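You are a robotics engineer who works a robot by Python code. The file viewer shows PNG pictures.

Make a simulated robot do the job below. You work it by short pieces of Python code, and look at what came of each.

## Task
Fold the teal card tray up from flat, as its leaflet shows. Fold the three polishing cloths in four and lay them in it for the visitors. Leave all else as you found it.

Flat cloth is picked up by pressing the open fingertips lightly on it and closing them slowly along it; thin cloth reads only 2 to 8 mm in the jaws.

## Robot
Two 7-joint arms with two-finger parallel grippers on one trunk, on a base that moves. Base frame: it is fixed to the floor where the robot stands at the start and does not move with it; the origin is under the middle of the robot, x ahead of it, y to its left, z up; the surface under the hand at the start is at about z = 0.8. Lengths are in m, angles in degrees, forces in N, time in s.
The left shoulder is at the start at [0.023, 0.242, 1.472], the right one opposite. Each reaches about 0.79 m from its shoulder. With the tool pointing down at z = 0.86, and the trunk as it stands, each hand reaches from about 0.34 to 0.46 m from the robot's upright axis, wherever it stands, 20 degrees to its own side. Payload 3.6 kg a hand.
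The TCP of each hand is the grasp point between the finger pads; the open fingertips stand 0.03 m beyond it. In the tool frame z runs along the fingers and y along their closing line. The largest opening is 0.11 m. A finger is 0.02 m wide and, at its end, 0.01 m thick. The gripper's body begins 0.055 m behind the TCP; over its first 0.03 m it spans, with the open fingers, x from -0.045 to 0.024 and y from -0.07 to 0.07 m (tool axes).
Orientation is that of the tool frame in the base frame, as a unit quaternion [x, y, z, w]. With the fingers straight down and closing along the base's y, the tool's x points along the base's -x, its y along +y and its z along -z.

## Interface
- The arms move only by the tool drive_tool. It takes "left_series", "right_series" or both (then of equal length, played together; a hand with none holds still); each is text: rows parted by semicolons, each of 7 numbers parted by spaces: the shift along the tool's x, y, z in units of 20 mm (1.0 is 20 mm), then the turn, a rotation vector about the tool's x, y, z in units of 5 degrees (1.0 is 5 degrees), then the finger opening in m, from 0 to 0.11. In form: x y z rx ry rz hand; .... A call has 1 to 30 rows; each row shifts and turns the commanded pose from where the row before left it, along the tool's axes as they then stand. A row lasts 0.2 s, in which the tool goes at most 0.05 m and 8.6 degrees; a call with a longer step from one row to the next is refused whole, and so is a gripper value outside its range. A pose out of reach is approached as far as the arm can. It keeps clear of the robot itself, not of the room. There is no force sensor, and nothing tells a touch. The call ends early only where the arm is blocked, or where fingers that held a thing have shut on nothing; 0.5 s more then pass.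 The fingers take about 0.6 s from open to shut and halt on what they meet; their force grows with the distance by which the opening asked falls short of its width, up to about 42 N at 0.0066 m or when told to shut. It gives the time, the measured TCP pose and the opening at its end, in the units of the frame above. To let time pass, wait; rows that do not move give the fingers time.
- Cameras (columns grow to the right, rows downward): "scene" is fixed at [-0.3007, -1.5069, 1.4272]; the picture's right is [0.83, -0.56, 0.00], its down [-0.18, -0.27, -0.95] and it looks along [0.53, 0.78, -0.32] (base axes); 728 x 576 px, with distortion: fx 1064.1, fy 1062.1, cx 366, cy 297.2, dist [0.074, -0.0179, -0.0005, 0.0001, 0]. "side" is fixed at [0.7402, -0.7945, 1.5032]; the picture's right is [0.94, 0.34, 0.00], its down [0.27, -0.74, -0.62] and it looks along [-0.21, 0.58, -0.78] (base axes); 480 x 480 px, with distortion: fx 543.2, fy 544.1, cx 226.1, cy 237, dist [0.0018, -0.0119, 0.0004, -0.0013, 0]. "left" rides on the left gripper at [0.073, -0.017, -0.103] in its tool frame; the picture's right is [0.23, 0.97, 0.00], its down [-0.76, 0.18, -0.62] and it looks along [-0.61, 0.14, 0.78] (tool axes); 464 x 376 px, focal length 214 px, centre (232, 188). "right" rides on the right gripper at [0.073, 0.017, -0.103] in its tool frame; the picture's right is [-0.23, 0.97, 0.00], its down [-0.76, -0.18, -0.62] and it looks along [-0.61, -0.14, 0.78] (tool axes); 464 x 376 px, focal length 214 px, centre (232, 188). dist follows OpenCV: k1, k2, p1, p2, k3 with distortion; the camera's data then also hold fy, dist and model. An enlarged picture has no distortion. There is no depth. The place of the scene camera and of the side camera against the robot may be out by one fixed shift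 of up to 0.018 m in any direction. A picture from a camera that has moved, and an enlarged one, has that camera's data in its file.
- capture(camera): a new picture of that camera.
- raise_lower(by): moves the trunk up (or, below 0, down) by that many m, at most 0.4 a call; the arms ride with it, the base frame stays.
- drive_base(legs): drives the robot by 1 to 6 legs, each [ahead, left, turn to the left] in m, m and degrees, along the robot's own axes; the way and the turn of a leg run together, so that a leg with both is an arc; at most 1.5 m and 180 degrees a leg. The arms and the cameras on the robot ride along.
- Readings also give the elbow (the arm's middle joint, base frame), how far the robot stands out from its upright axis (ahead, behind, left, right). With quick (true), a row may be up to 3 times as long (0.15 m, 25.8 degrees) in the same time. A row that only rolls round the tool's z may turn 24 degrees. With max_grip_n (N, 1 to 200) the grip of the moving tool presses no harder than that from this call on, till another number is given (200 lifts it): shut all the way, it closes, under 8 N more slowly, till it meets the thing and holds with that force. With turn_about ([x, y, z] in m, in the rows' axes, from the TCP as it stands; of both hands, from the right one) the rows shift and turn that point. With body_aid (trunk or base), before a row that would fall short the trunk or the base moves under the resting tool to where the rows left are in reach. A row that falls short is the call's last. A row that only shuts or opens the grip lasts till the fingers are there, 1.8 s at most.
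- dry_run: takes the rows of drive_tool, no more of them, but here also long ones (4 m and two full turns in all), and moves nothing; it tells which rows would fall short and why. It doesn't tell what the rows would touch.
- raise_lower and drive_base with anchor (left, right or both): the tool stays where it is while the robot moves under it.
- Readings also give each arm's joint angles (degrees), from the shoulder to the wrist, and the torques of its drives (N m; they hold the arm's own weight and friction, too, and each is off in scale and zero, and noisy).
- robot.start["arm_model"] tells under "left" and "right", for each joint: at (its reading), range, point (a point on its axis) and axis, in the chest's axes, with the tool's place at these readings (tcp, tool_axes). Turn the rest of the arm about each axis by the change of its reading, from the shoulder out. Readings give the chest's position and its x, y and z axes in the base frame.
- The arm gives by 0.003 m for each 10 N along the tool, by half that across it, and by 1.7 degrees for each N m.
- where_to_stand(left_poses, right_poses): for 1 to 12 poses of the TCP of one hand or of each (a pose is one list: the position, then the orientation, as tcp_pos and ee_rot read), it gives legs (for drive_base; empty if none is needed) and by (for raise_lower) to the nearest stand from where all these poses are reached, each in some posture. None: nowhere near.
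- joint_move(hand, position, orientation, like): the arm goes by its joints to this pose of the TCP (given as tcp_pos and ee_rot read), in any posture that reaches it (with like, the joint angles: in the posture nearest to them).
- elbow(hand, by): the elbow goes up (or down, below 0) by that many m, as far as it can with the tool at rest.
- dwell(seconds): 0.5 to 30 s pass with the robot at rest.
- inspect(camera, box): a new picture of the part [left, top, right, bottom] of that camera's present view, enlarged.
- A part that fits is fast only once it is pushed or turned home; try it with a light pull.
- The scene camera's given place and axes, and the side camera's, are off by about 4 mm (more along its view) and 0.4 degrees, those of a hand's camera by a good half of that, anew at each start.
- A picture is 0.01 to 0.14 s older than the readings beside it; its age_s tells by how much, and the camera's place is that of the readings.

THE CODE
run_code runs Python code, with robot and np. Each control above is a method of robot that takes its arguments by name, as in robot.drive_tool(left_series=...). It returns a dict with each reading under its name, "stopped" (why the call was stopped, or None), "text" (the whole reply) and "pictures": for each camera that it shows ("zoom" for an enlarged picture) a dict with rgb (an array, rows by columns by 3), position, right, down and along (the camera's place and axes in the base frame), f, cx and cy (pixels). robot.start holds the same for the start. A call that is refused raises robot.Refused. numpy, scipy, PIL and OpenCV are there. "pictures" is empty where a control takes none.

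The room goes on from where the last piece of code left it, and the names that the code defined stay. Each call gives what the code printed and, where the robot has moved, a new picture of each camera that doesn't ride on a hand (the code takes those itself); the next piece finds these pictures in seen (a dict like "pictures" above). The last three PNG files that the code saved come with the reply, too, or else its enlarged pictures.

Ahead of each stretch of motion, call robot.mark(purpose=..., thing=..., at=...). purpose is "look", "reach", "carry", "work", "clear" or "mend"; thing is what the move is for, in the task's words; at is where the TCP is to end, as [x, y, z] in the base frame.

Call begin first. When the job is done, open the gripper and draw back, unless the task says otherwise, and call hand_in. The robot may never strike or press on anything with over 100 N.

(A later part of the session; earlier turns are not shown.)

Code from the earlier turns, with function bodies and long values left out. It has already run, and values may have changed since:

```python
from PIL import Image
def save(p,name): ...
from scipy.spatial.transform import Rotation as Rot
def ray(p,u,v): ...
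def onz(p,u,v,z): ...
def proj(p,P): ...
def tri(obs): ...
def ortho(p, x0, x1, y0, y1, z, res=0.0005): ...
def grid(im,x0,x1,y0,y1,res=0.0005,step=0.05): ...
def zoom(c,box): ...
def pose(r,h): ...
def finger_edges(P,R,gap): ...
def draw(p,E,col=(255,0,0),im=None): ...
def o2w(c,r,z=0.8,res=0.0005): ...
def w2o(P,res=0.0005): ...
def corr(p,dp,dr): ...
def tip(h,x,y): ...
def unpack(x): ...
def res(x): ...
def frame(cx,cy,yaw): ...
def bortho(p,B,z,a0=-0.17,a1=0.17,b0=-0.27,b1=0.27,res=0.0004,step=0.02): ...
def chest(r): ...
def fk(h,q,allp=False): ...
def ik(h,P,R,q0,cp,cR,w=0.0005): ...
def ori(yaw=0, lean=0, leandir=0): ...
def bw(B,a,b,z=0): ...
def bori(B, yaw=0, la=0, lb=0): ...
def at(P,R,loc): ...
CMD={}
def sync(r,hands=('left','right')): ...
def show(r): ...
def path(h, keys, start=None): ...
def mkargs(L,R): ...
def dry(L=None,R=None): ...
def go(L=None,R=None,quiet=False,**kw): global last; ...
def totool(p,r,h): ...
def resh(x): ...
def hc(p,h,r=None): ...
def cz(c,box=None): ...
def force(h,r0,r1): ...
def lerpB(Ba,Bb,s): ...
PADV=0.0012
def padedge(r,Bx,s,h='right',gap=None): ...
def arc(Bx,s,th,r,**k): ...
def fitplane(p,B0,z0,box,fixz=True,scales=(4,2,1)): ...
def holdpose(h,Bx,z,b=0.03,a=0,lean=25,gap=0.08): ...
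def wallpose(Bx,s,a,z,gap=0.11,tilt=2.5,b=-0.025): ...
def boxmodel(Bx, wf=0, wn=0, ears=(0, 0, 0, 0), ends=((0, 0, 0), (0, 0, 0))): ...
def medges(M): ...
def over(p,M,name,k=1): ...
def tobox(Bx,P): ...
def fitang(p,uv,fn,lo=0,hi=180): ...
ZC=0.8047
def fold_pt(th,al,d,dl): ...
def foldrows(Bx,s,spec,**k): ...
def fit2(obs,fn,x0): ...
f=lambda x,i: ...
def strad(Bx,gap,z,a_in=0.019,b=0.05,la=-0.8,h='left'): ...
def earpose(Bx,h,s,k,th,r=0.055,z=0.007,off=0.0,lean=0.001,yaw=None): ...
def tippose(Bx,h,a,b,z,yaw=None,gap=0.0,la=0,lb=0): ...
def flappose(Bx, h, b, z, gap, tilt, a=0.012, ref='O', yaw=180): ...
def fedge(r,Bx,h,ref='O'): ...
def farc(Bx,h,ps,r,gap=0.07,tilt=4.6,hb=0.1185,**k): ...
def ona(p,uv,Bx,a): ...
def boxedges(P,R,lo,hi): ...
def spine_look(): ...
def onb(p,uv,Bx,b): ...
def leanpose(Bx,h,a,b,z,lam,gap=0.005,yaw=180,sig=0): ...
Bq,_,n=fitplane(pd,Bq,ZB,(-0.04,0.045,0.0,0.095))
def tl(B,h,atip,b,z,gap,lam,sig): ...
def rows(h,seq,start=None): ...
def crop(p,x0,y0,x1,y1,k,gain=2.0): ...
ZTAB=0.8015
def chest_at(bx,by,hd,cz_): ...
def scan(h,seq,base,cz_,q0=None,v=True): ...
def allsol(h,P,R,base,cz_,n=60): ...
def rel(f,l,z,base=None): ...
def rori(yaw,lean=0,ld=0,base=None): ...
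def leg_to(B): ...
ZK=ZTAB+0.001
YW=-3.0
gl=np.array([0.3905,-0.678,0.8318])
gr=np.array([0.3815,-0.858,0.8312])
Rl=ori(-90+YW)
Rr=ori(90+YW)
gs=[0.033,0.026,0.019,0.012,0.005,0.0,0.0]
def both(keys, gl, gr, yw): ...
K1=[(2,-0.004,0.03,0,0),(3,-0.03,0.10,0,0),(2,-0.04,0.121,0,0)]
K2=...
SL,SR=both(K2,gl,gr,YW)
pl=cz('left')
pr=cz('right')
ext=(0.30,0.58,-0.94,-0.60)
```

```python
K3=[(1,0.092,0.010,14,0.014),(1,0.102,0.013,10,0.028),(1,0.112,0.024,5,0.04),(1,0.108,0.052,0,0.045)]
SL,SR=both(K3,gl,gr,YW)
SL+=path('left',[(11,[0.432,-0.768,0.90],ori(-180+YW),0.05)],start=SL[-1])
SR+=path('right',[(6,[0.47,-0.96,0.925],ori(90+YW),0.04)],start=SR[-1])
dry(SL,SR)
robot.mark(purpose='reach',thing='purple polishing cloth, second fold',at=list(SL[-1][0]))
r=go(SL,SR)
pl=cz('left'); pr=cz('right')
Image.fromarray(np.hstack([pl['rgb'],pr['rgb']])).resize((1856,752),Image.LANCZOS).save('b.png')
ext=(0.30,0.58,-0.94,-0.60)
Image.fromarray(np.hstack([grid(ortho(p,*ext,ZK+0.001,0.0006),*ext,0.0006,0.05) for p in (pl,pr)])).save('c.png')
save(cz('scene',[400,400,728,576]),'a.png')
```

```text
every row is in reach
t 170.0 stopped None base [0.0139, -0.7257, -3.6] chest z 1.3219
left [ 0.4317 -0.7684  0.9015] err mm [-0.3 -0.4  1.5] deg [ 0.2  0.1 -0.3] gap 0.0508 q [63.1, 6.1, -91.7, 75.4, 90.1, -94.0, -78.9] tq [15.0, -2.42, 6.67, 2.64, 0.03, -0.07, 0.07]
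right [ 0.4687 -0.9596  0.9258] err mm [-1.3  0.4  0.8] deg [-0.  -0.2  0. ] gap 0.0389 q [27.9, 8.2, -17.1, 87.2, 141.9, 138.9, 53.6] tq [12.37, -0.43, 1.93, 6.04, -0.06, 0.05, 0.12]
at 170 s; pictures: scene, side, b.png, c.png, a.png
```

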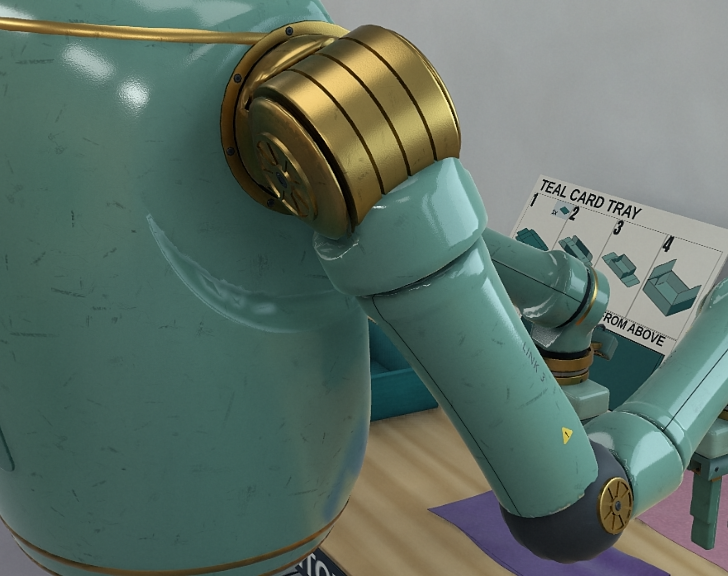

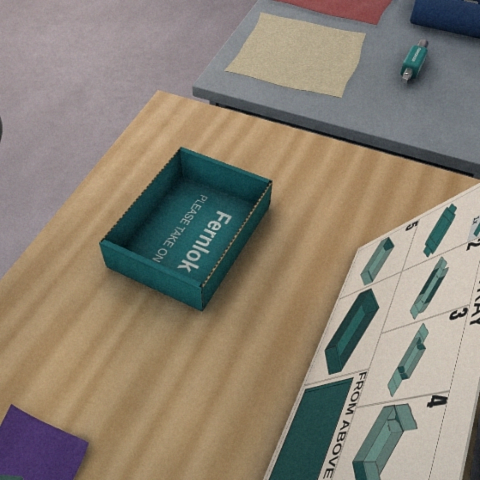

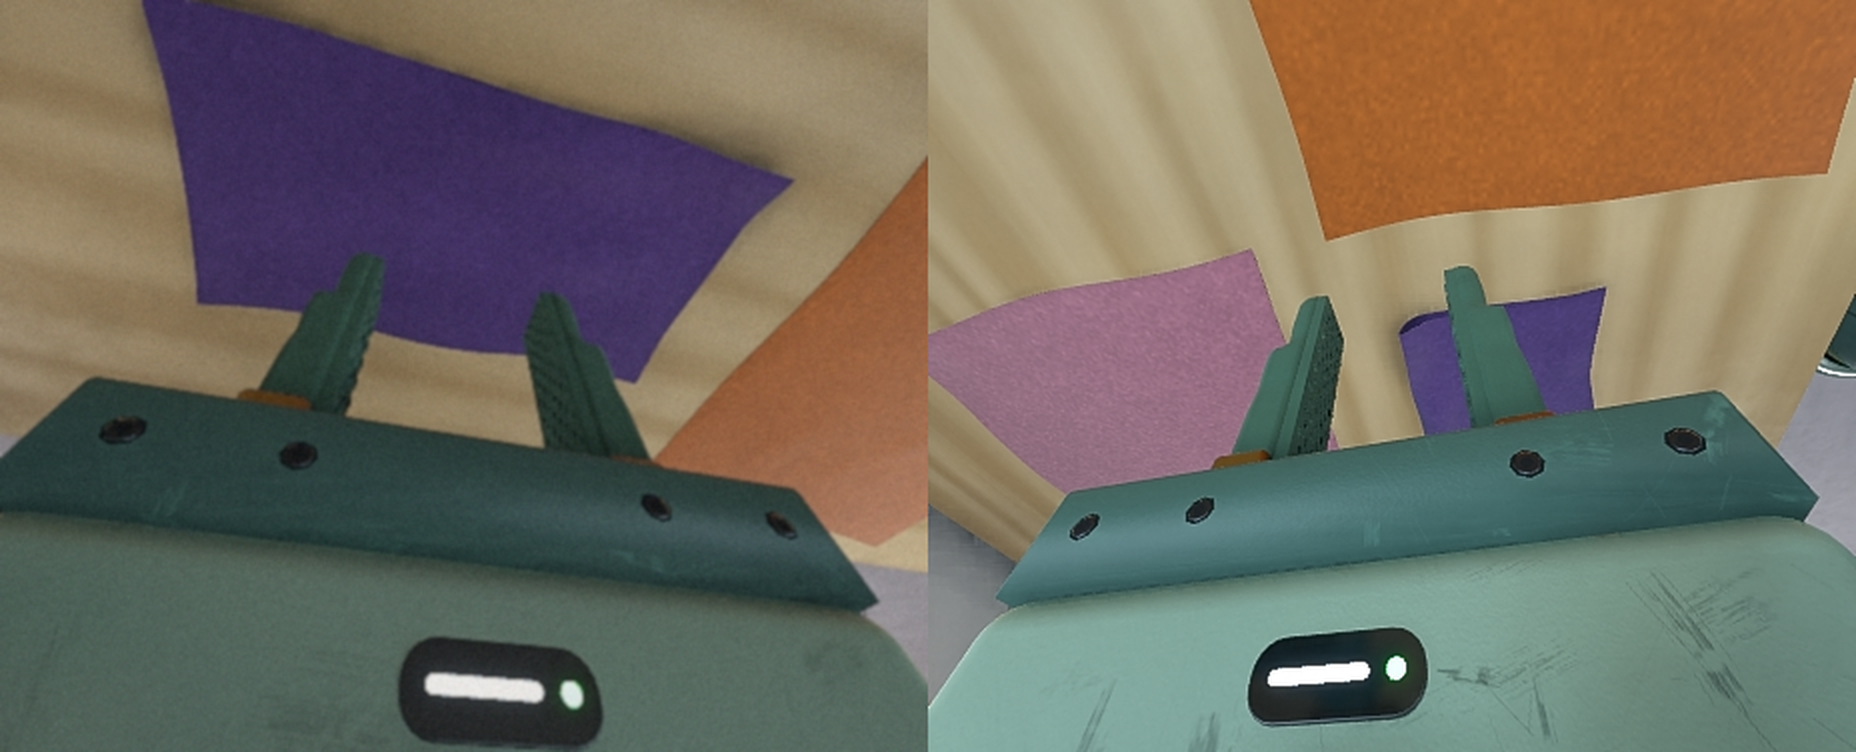

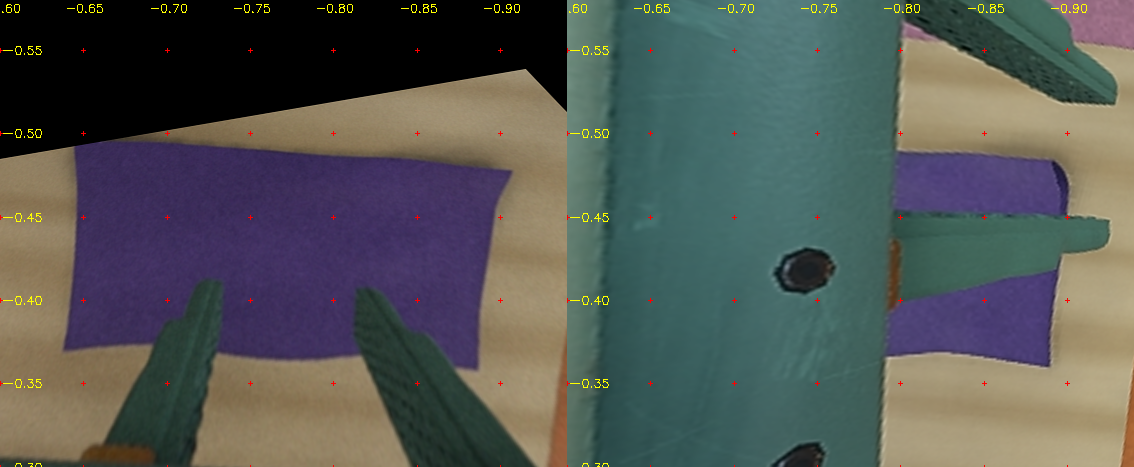

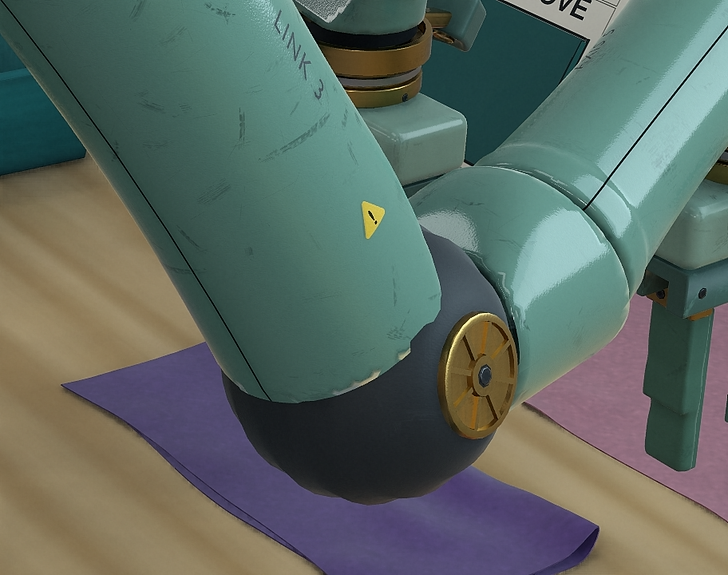

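```python
g2=np.array([0.4265,-0.7685,0.8318]); R2=ori(-180+YW)
SL=path('left',[(2,g2+[0,0,0.014],R2,0.05),(2,g2,R2,0.05)])+[(g2,R2,0.05)]+[(g2,R2,g) for g in (0.043,0.036,0.028,0.02,0.012,0.004,0,0)]
robot.mark(purpose='work',thing='purple polishing cloth, pinch for second fold',at=list(g2))
r=go(SL,None)
pl=cz('left'); pr=cz('right')
Image.fromarray(np.hstack([pl['rgb'],pr['rgb']])).resize((1856,752),Image.LANCZOS).save('b.png')
ext=(0.30,0.58,-0.94,-0.60)
Image.fromarray(np.hstack([grid(ortho(p,*ext,ZK+0.001,0.0006),*ext,0.0006,0.05) for p in (pl,pr)])).save('c.png')
save(cz('scene',[400,400,728,576]),'a.png')
```

```text
t 173.7 stopped None base [0.0139, -0.7257, -3.6] chest z 1.3219
left [ 0.427  -0.7677  0.8334] err mm [0.5 0.8 1.6] deg [ 0.   0.2 -0.1] gap 0.0018 q [56.1, 2.4, -92.6, 63.4, 82.1, -84.5, -87.6] tq [13.78, -3.44, 5.38, 2.34, -0.03, -0.04, 0.07]
right [ 0.4686 -0.9595  0.9259] err mm [-1.4  0.5  0.9] deg [-0.  -0.2  0. ] gap 0.0389 q [27.8, 8.2, -17.1, 87.2, 141.9, 138.9, 53.6] tq [12.41, -0.04, 1.78, 5.97, -0.07, 0.05, 0.09]
at 174 s; pictures: scene, side, b.png, c.png, a.png
```

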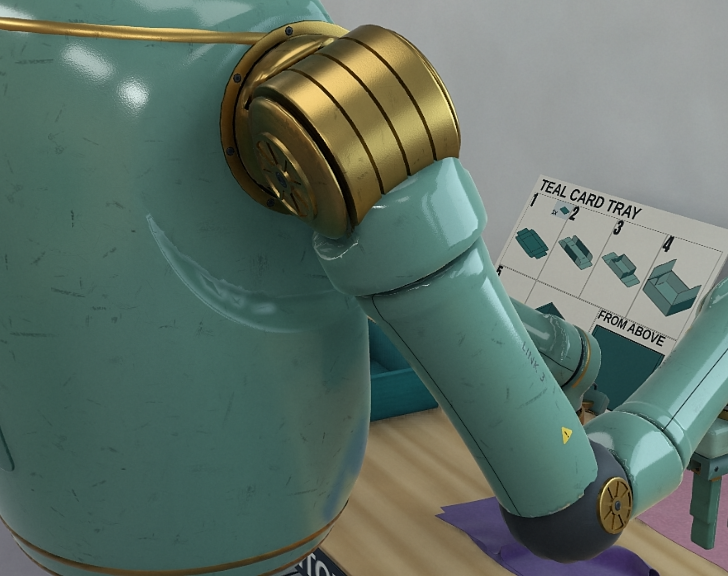

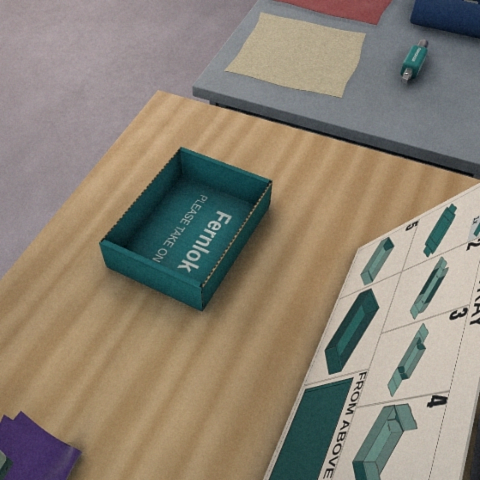

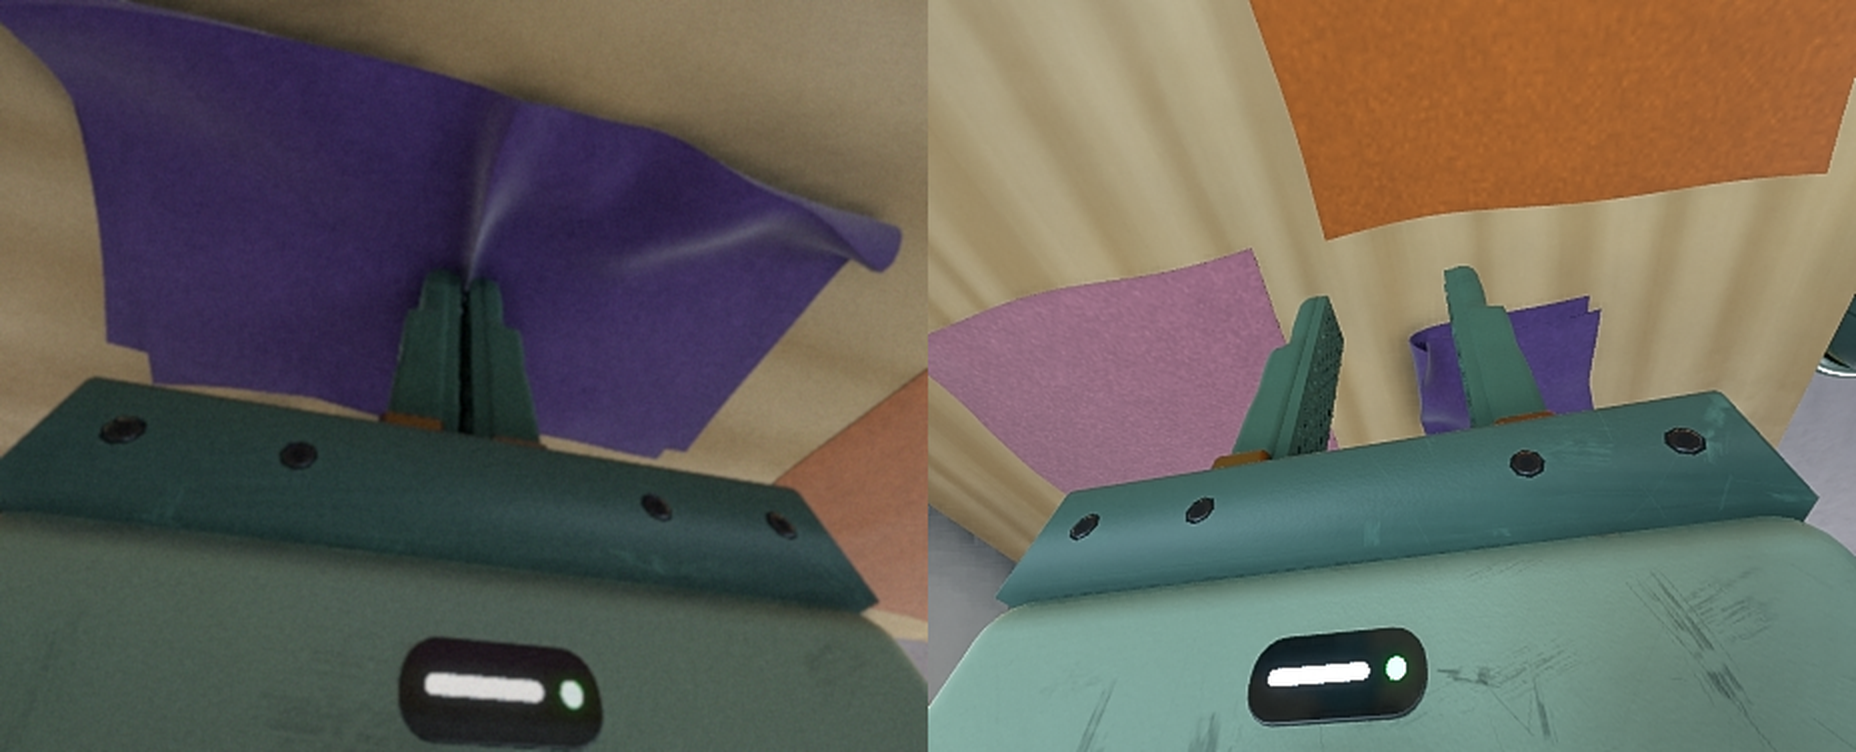

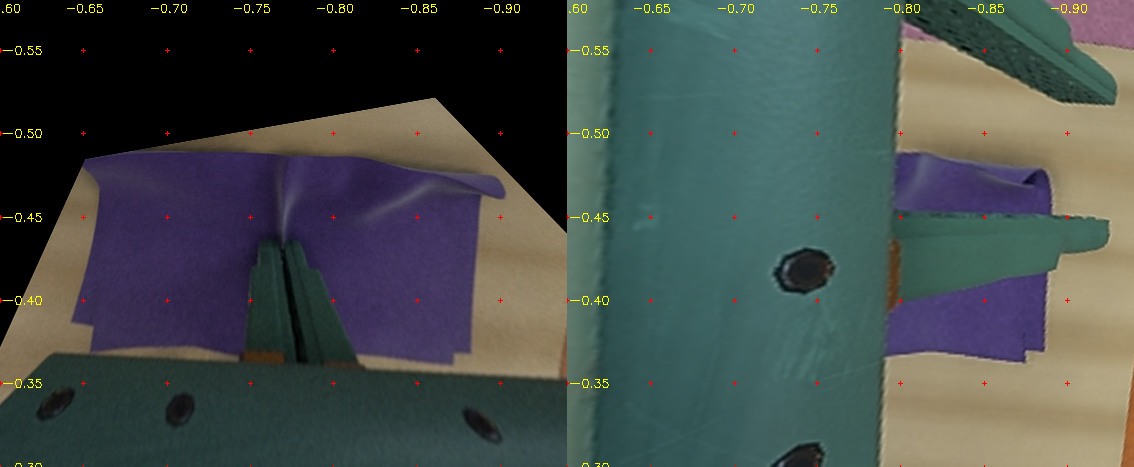

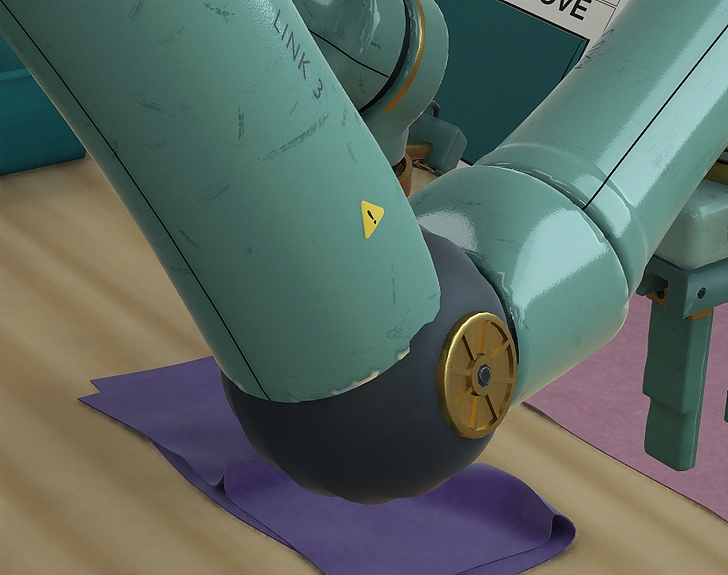

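```python
SL=[(g2,R2,g) for g in (0.010,0.02,0.03,0.04,0.05,0.05)]
SL+=path('left',[(1,g2+[0,0,0.012],R2,0.05),(4,[0.434,-0.66,0.875],R2,0.045)],start=SL[-1])
robot.mark(purpose='mend',thing='purple polishing cloth',at=list(SL[-1][0]))
r=go(SL,None)
pl=cz('left'); pr=cz('right')
Image.fromarray(np.hstack([pl['rgb'],pr['rgb']])).resize((1856,752),Image.LANCZOS).save('b.png')
ext=(0.30,0.58,-0.94,-0.60)
Image.fromarray(np.hstack([grid(ortho(p,*ext,ZK+0.001,0.0006),*ext,0.0006,0.05) for p in (pl,pr)])).save('c.png')
save(cz('scene',[400,400,728,576]),'a.png')
```

```text
t 187.3 stopped None base [0.0139, -0.7256, -3.6] chest z 1.3217
left [ 0.4341 -0.6595  0.8764] err mm [0.1 0.5 1.4] deg [-0.1 -0.1 -0.1] gap 0.0443 q [60.6, 23.9, -92.5, 87.4, 85.8, -87.8, -85.3] tq [13.71, -0.83, 6.65, 2.49, 0.03, -0.09, 0.1]
right [ 0.4688 -0.9595  0.9258] err mm [-1.2  0.5  0.8] deg [-0.  -0.2  0. ] gap 0.0389 q [27.9, 8.2, -17.1, 87.3, 141.9, 139.0, 53.6] tq [12.46, -0.07, 1.79, 5.85, -0.05, 0.07, 0.11]
at 187 s; pictures: scene, side, b.png, c.png, a.png
```

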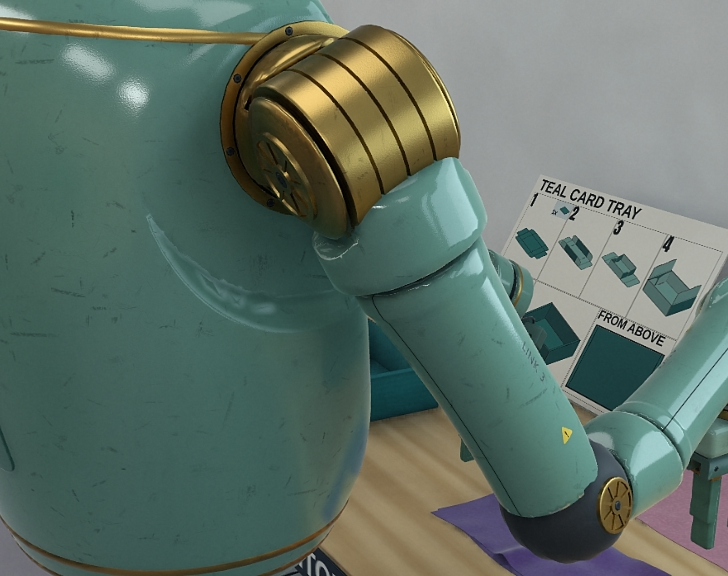

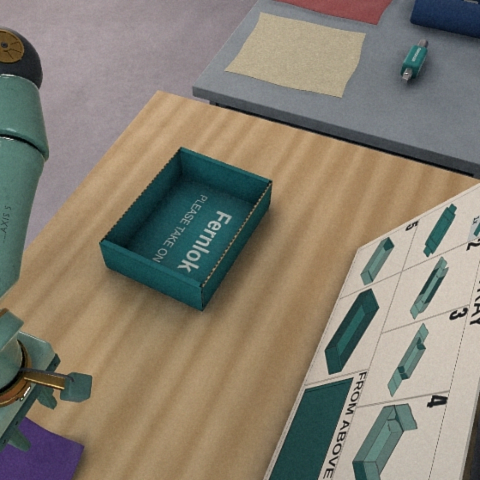

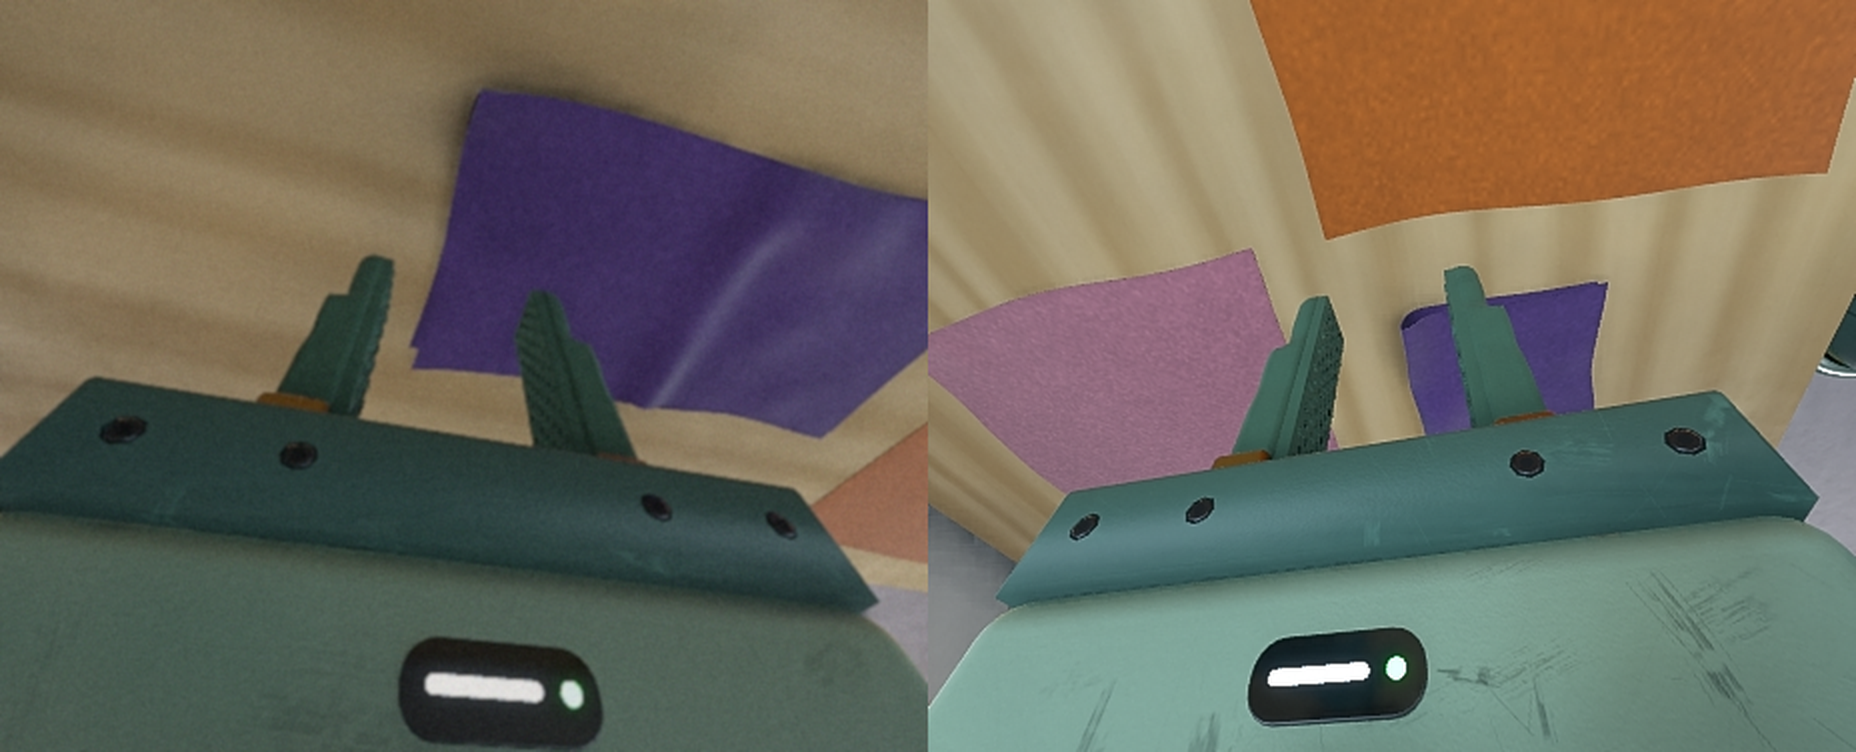

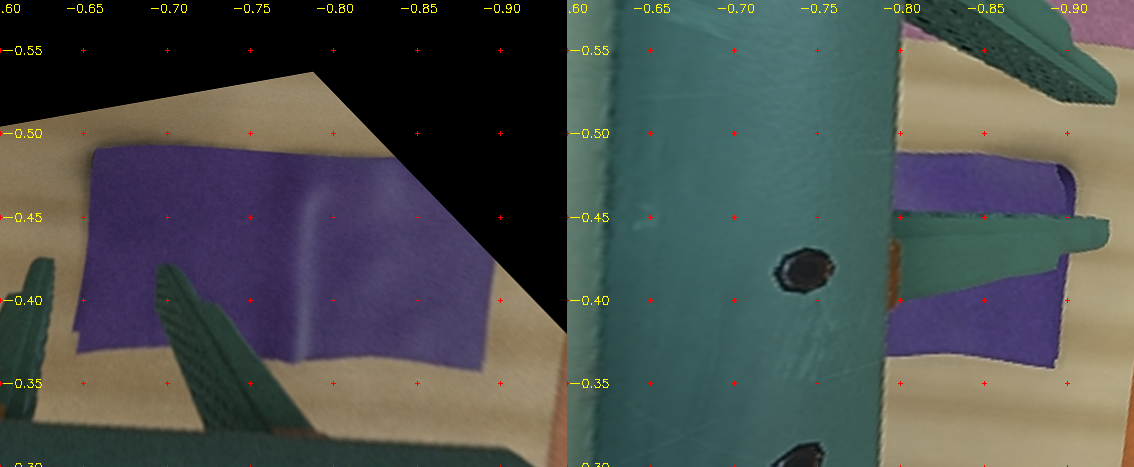

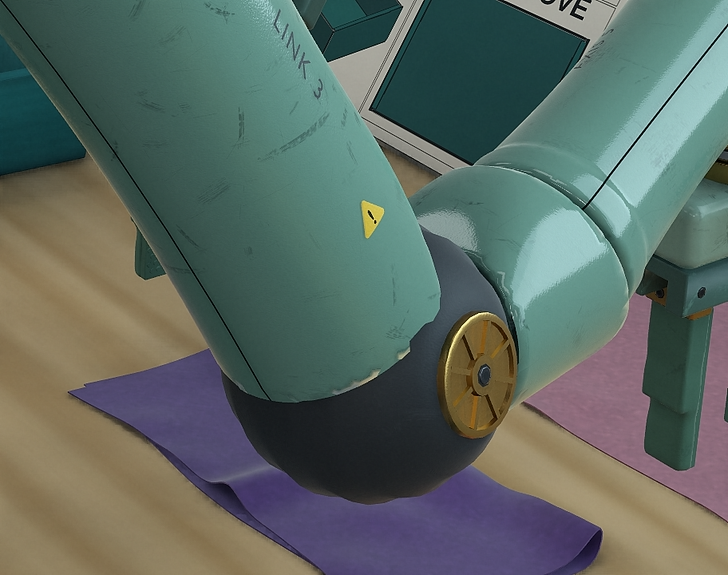

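```python
def edge_pinch(h,E,yw,side,g0=0.042,out=0.004,zc=0.8300,yaw=-180):
    # E: middle of the edge; side=+1: outer finger on the left(+y), -1 on the right
    ey=Rot.from_euler('z',yw,degrees=True).apply([0,1,0])*side
    R=ori(yaw+yw,1.0,yw+90*side)
    A=np.array([E[0],E[1],zc])+ey*(out-g0-2*PADV)       # inner pad edge stays put
    C=lambda g:A+ey*(g/2+PADV)
    gs=[g0,g0-0.007,g0-0.014,g0-0.021,g0-0.028,0.007,0.003]
    seq=[(C(gs[min(i+1,6)]),R,g) for i,g in enumerate(gs[:-1])]+[(C(0.003),R,0.0),(C(0.003),R,0.0)]
    return (C(g0),R,g0),seq
(P0,Rg,g0),seq=edge_pinch('left',(0.4330,-0.6505),-4.0,+1)
SL=path('left',[(2,P0+[0,0,0.012],Rg,g0),(2,P0,Rg,g0)])+seq
robot.mark(purpose='reach',thing='purple polishing cloth, left end',at=list(SL[-1][0]))
r=go(SL,None)
pl=cz('left'); pr=cz('right')
Image.fromarray(np.hstack([pl['rgb'],pr['rgb']])).resize((1856,752),Image.LANCZOS).save('b.png')
save(cz('left',[160,40,320,200]),'c.png')
save(cz('scene',[400,440,600,576]),'a.png')
```

```text
t 194.9 stopped None base [0.0139, -0.7257, -3.6] chest z 1.3217
left [ 0.431  -0.6876  0.8331] err mm [0.6 0.5 3.1] deg [-0.3 -0.1 -0.1] gap 0.0062 q [56.1, 17.3, -92.5, 77.1, 80.8, -81.8, -90.6] tq [11.7, -1.09, 4.84, 2.18, 0.06, 0.14, 0.09]
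right [ 0.4684 -0.9593  0.926 ] err mm [-1.6  0.7  1. ] deg [-0.  -0.2  0. ] gap 0.0389 q [27.9, 8.2, -17.1, 87.3, 141.9, 139.0, 53.6] tq [12.3, -0.08, 1.84, 6.11, -0.06, 0.04, 0.1]
at 195 s; pictures: scene, side, b.png, c.png, a.png
```

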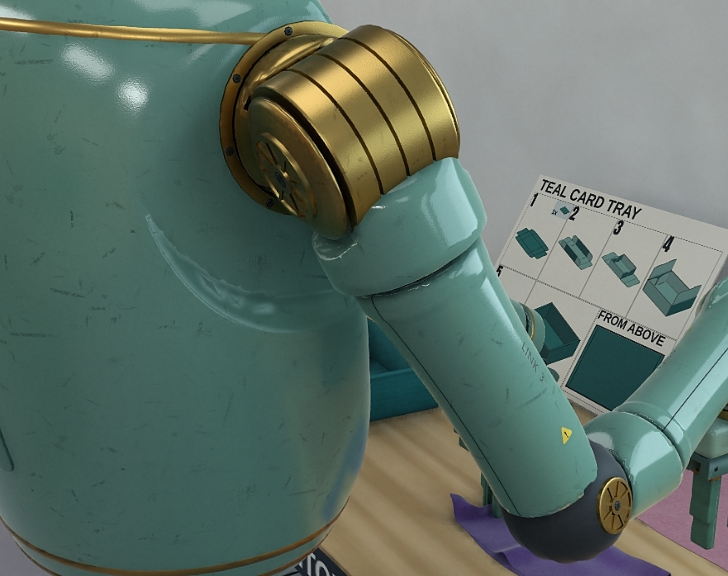

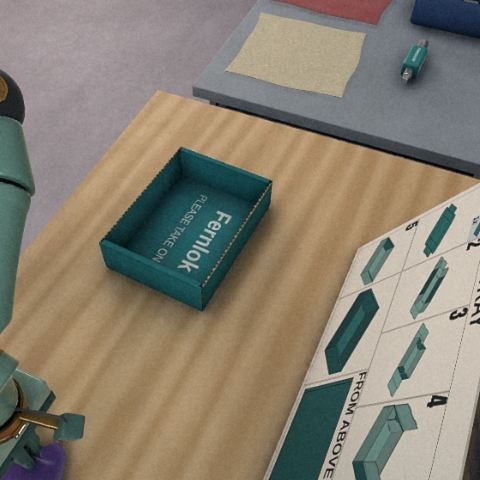

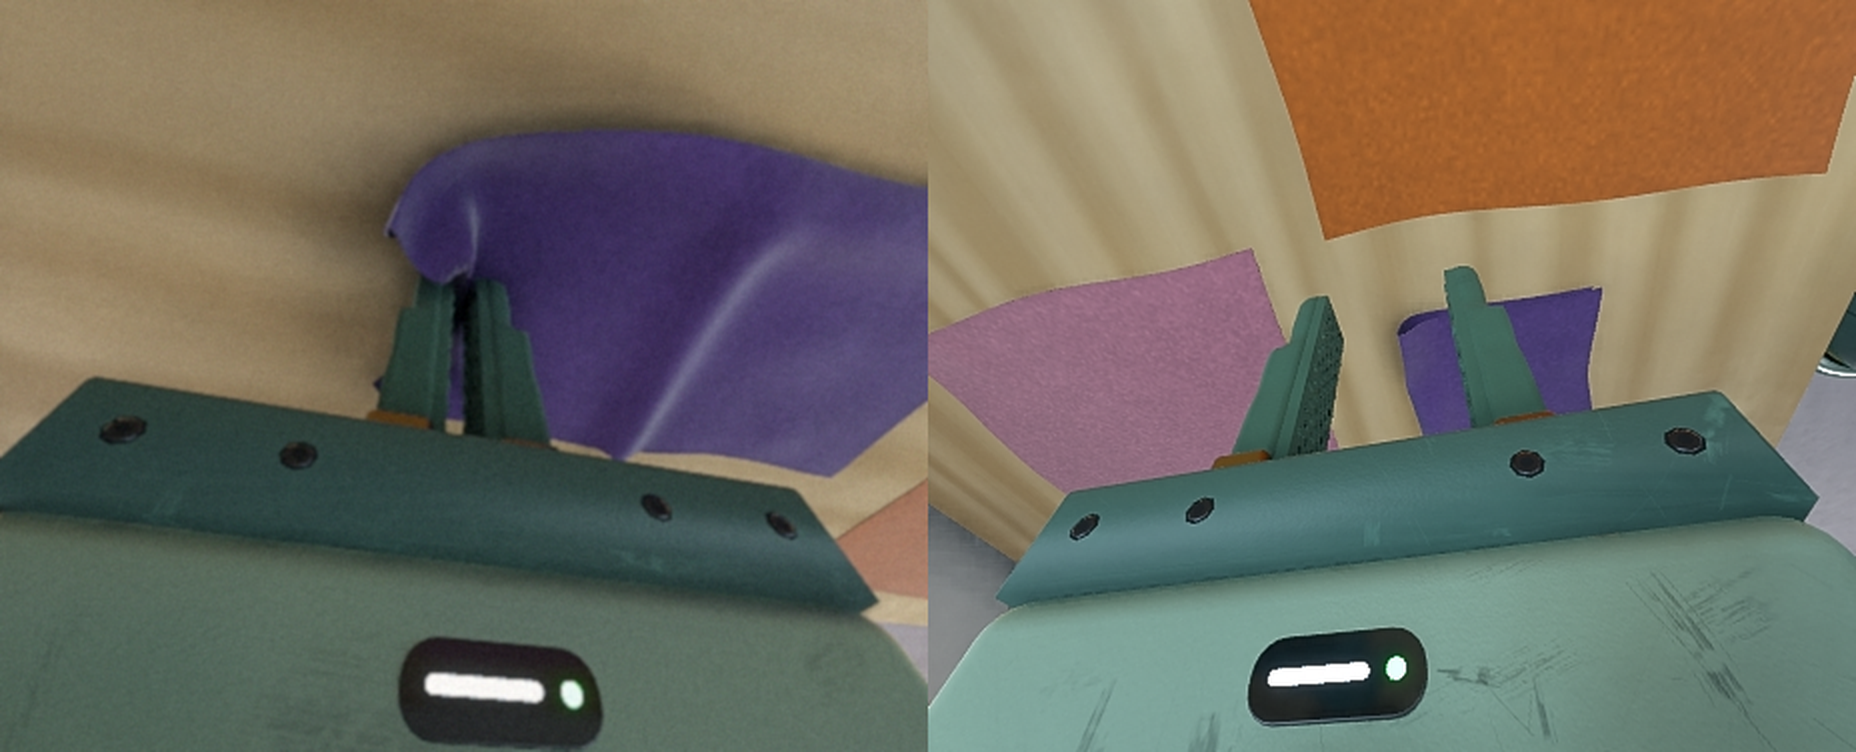

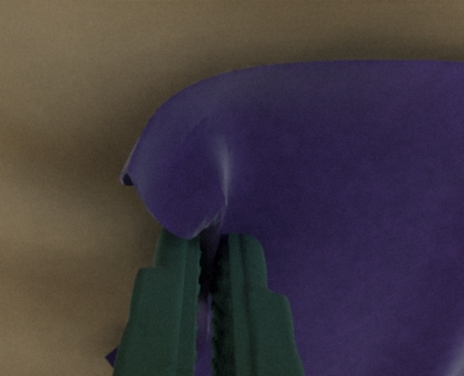

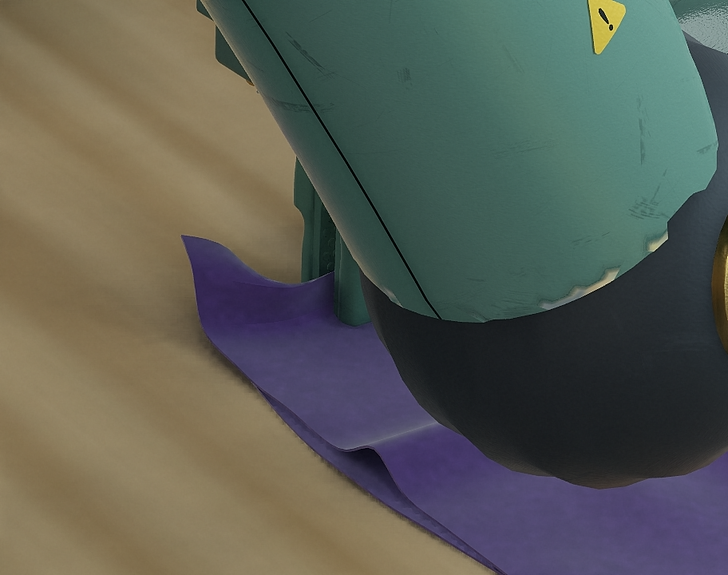

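```python
pS=cz('side',[80,130,290,340]); 
m=boxmodel(Bq,90,90,(90,90,90,90),((90,90,90),(90,90,90)))
over(pS,{k:m[k] for k in('outL','outR','far','near')},'a.png',2)
zt=ZC+0.0628
C4=[onz(pS,u,v,zt) for u,v in ((44,255),(279,359),(439,117),(231,40))]
print(np.round(C4,4)); c=np.mean(C4,0); d=(C4[2]+C4[3]-C4[0]-C4[1])/2; print(c,np.degrees(np.arctan2(-d[0],d[1])),np.linalg.norm(d))
```

```text
[[ 0.3855 -0.3955  0.8675]
 [ 0.5599 -0.4182  0.8675]
 [ 0.592  -0.1872  0.8675]
 [ 0.4202 -0.1634  0.8675]]
[ 0.4894 -0.2911  0.8675] -8.205041493931915 0.23395066044730223
at 195 s; pictures: a.png
```

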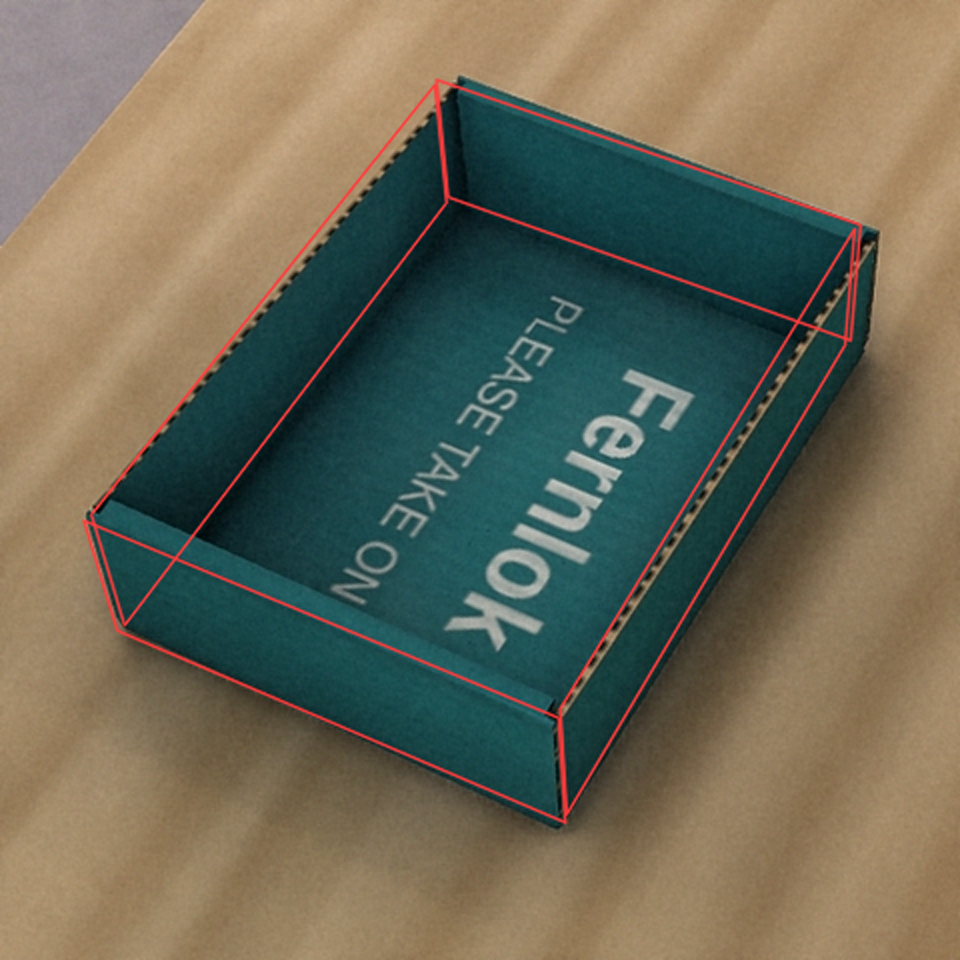

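```python
BT=(0.4875,-0.290,-8.0)
def tp(a,b,H,lb=0,g=0.0,yaw=-180,z0=None):
    R=bori(BT,yaw,0,lb); return at(bw(BT,a,b,(ZC if z0 is None else z0)+H),R,[0,0,0.03]),R,g
Pc=CMD['left'][0]
KL=[(2,Pc+[0.001,0.012,0.035],ori(-184),0.0),(3,Pc+[0.012,0.075,0.14],ori(-185),0.0),(4,[0.458,-0.535,1.075],ori(-186),0.0)]
KC=[(3,*tp(0,-0.14,0.30)),(5,*tp(0,0.06,0.295))]
KZ=[(3,*tp(0,0.06,0.225)),(5,*tp(0,-0.065,0.095)),(5,*tp(0,0.02,0.012,14))]
dry(path('left',KL+KC+KZ),None)
```

```text
left hand would fall short: row 30 (row 30: joint 7 at its end (1 is at the shoulder); short by 0.014 m and 1.0 degrees; another posture of the arm reaches the last pose; with body_aid the robot looks for a place from which the rows are in reach)
at 195 s; pictures: scene, side
```

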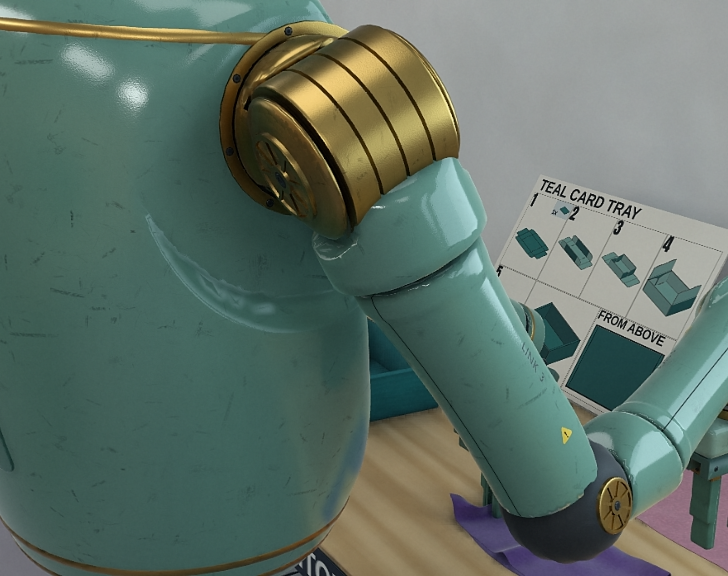

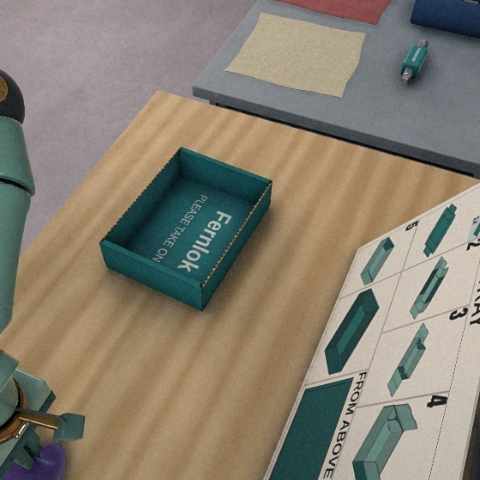

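```python
import itertools
for bf,ln,yw in ((0.0,6,-180),(0.01,0,-180),(0.025,0,-180),(0.035,0,-175)):
    KZ=[(3,*tp(0,0.04,0.225)),(5,*tp(0,-0.08,0.095)),(5,*tp(0,bf,0.008,ln,yaw=yw))]
    print(bf,ln,yw,robot.dry_run(**mkargs(path('left',KL+KC+KZ),None))['text'][:200])
```

```text
0.0 6 -180 every row is in reach
0.01 0 -180 every row is in reach
0.025 0 -180 every row is in reach
0.035 0 -175 every row is in reach
at 195 s; pictures: scene, side
```

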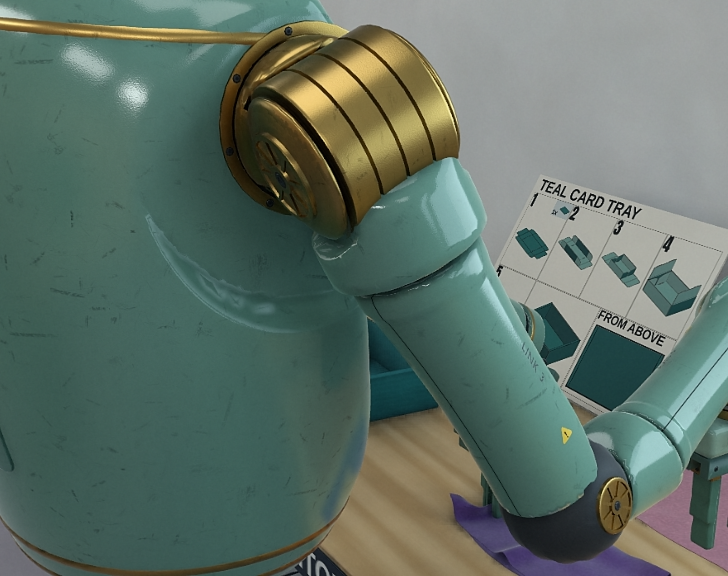

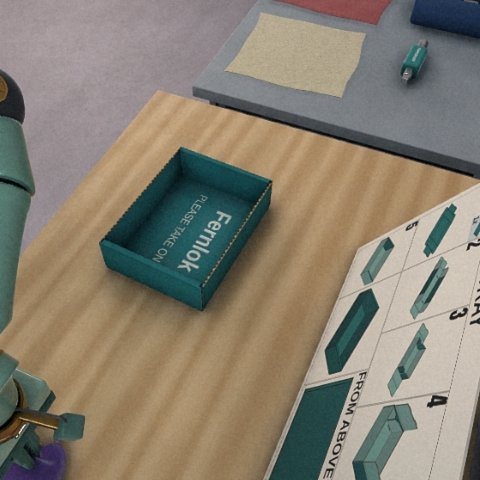

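```python
KL=[(2,Pc+[0.001,0.008,0.03],ori(-184),0.0),(4,Pc+[0.012,0.07,0.14],ori(-185),0.0),(5,[0.462,-0.50,1.10],ori(-186),0.0)]
SL=path('left',KL)
robot.mark(purpose='carry',thing='purple polishing cloth',at=list(tp(0,0.0,0.008)[0]))
r=go(SL,None)
pl=cz('left'); pr=cz('right')
Image.fromarray(np.hstack([pl['rgb'],pr['rgb']])).resize((1856,752),Image.LANCZOS).save('b.png')
save(cz('side',[0,150,260,410]),'c.png')
save(cz('scene',[360,180,728,500]),'a.png')
```

```text
t 197.7 stopped None base [0.0139, -0.7257, -3.6] chest z 1.3217
left [ 0.4624 -0.4996  1.1013] err mm [0.4 0.4 1.3] deg [0.1 0.1 0.3] gap 0.0029 q [84.7, 54.2, -84.7, 109.8, 120.4, -110.1, -91.2] tq [13.7, 0.48, 7.68, 0.33, -0.03, -0.09, 0.12]
right [ 0.4688 -0.9594  0.9257] err mm [-1.2  0.6  0.7] deg [-0.  -0.2  0. ] gap 0.0389 q [27.9, 8.2, -17.1, 87.3, 141.9, 139.0, 53.6] tq [12.62, 0.29, 1.78, 6.15, -0.08, 0.1, 0.1]
at 199 s; pictures: scene, side, b.png, c.png, a.png
```

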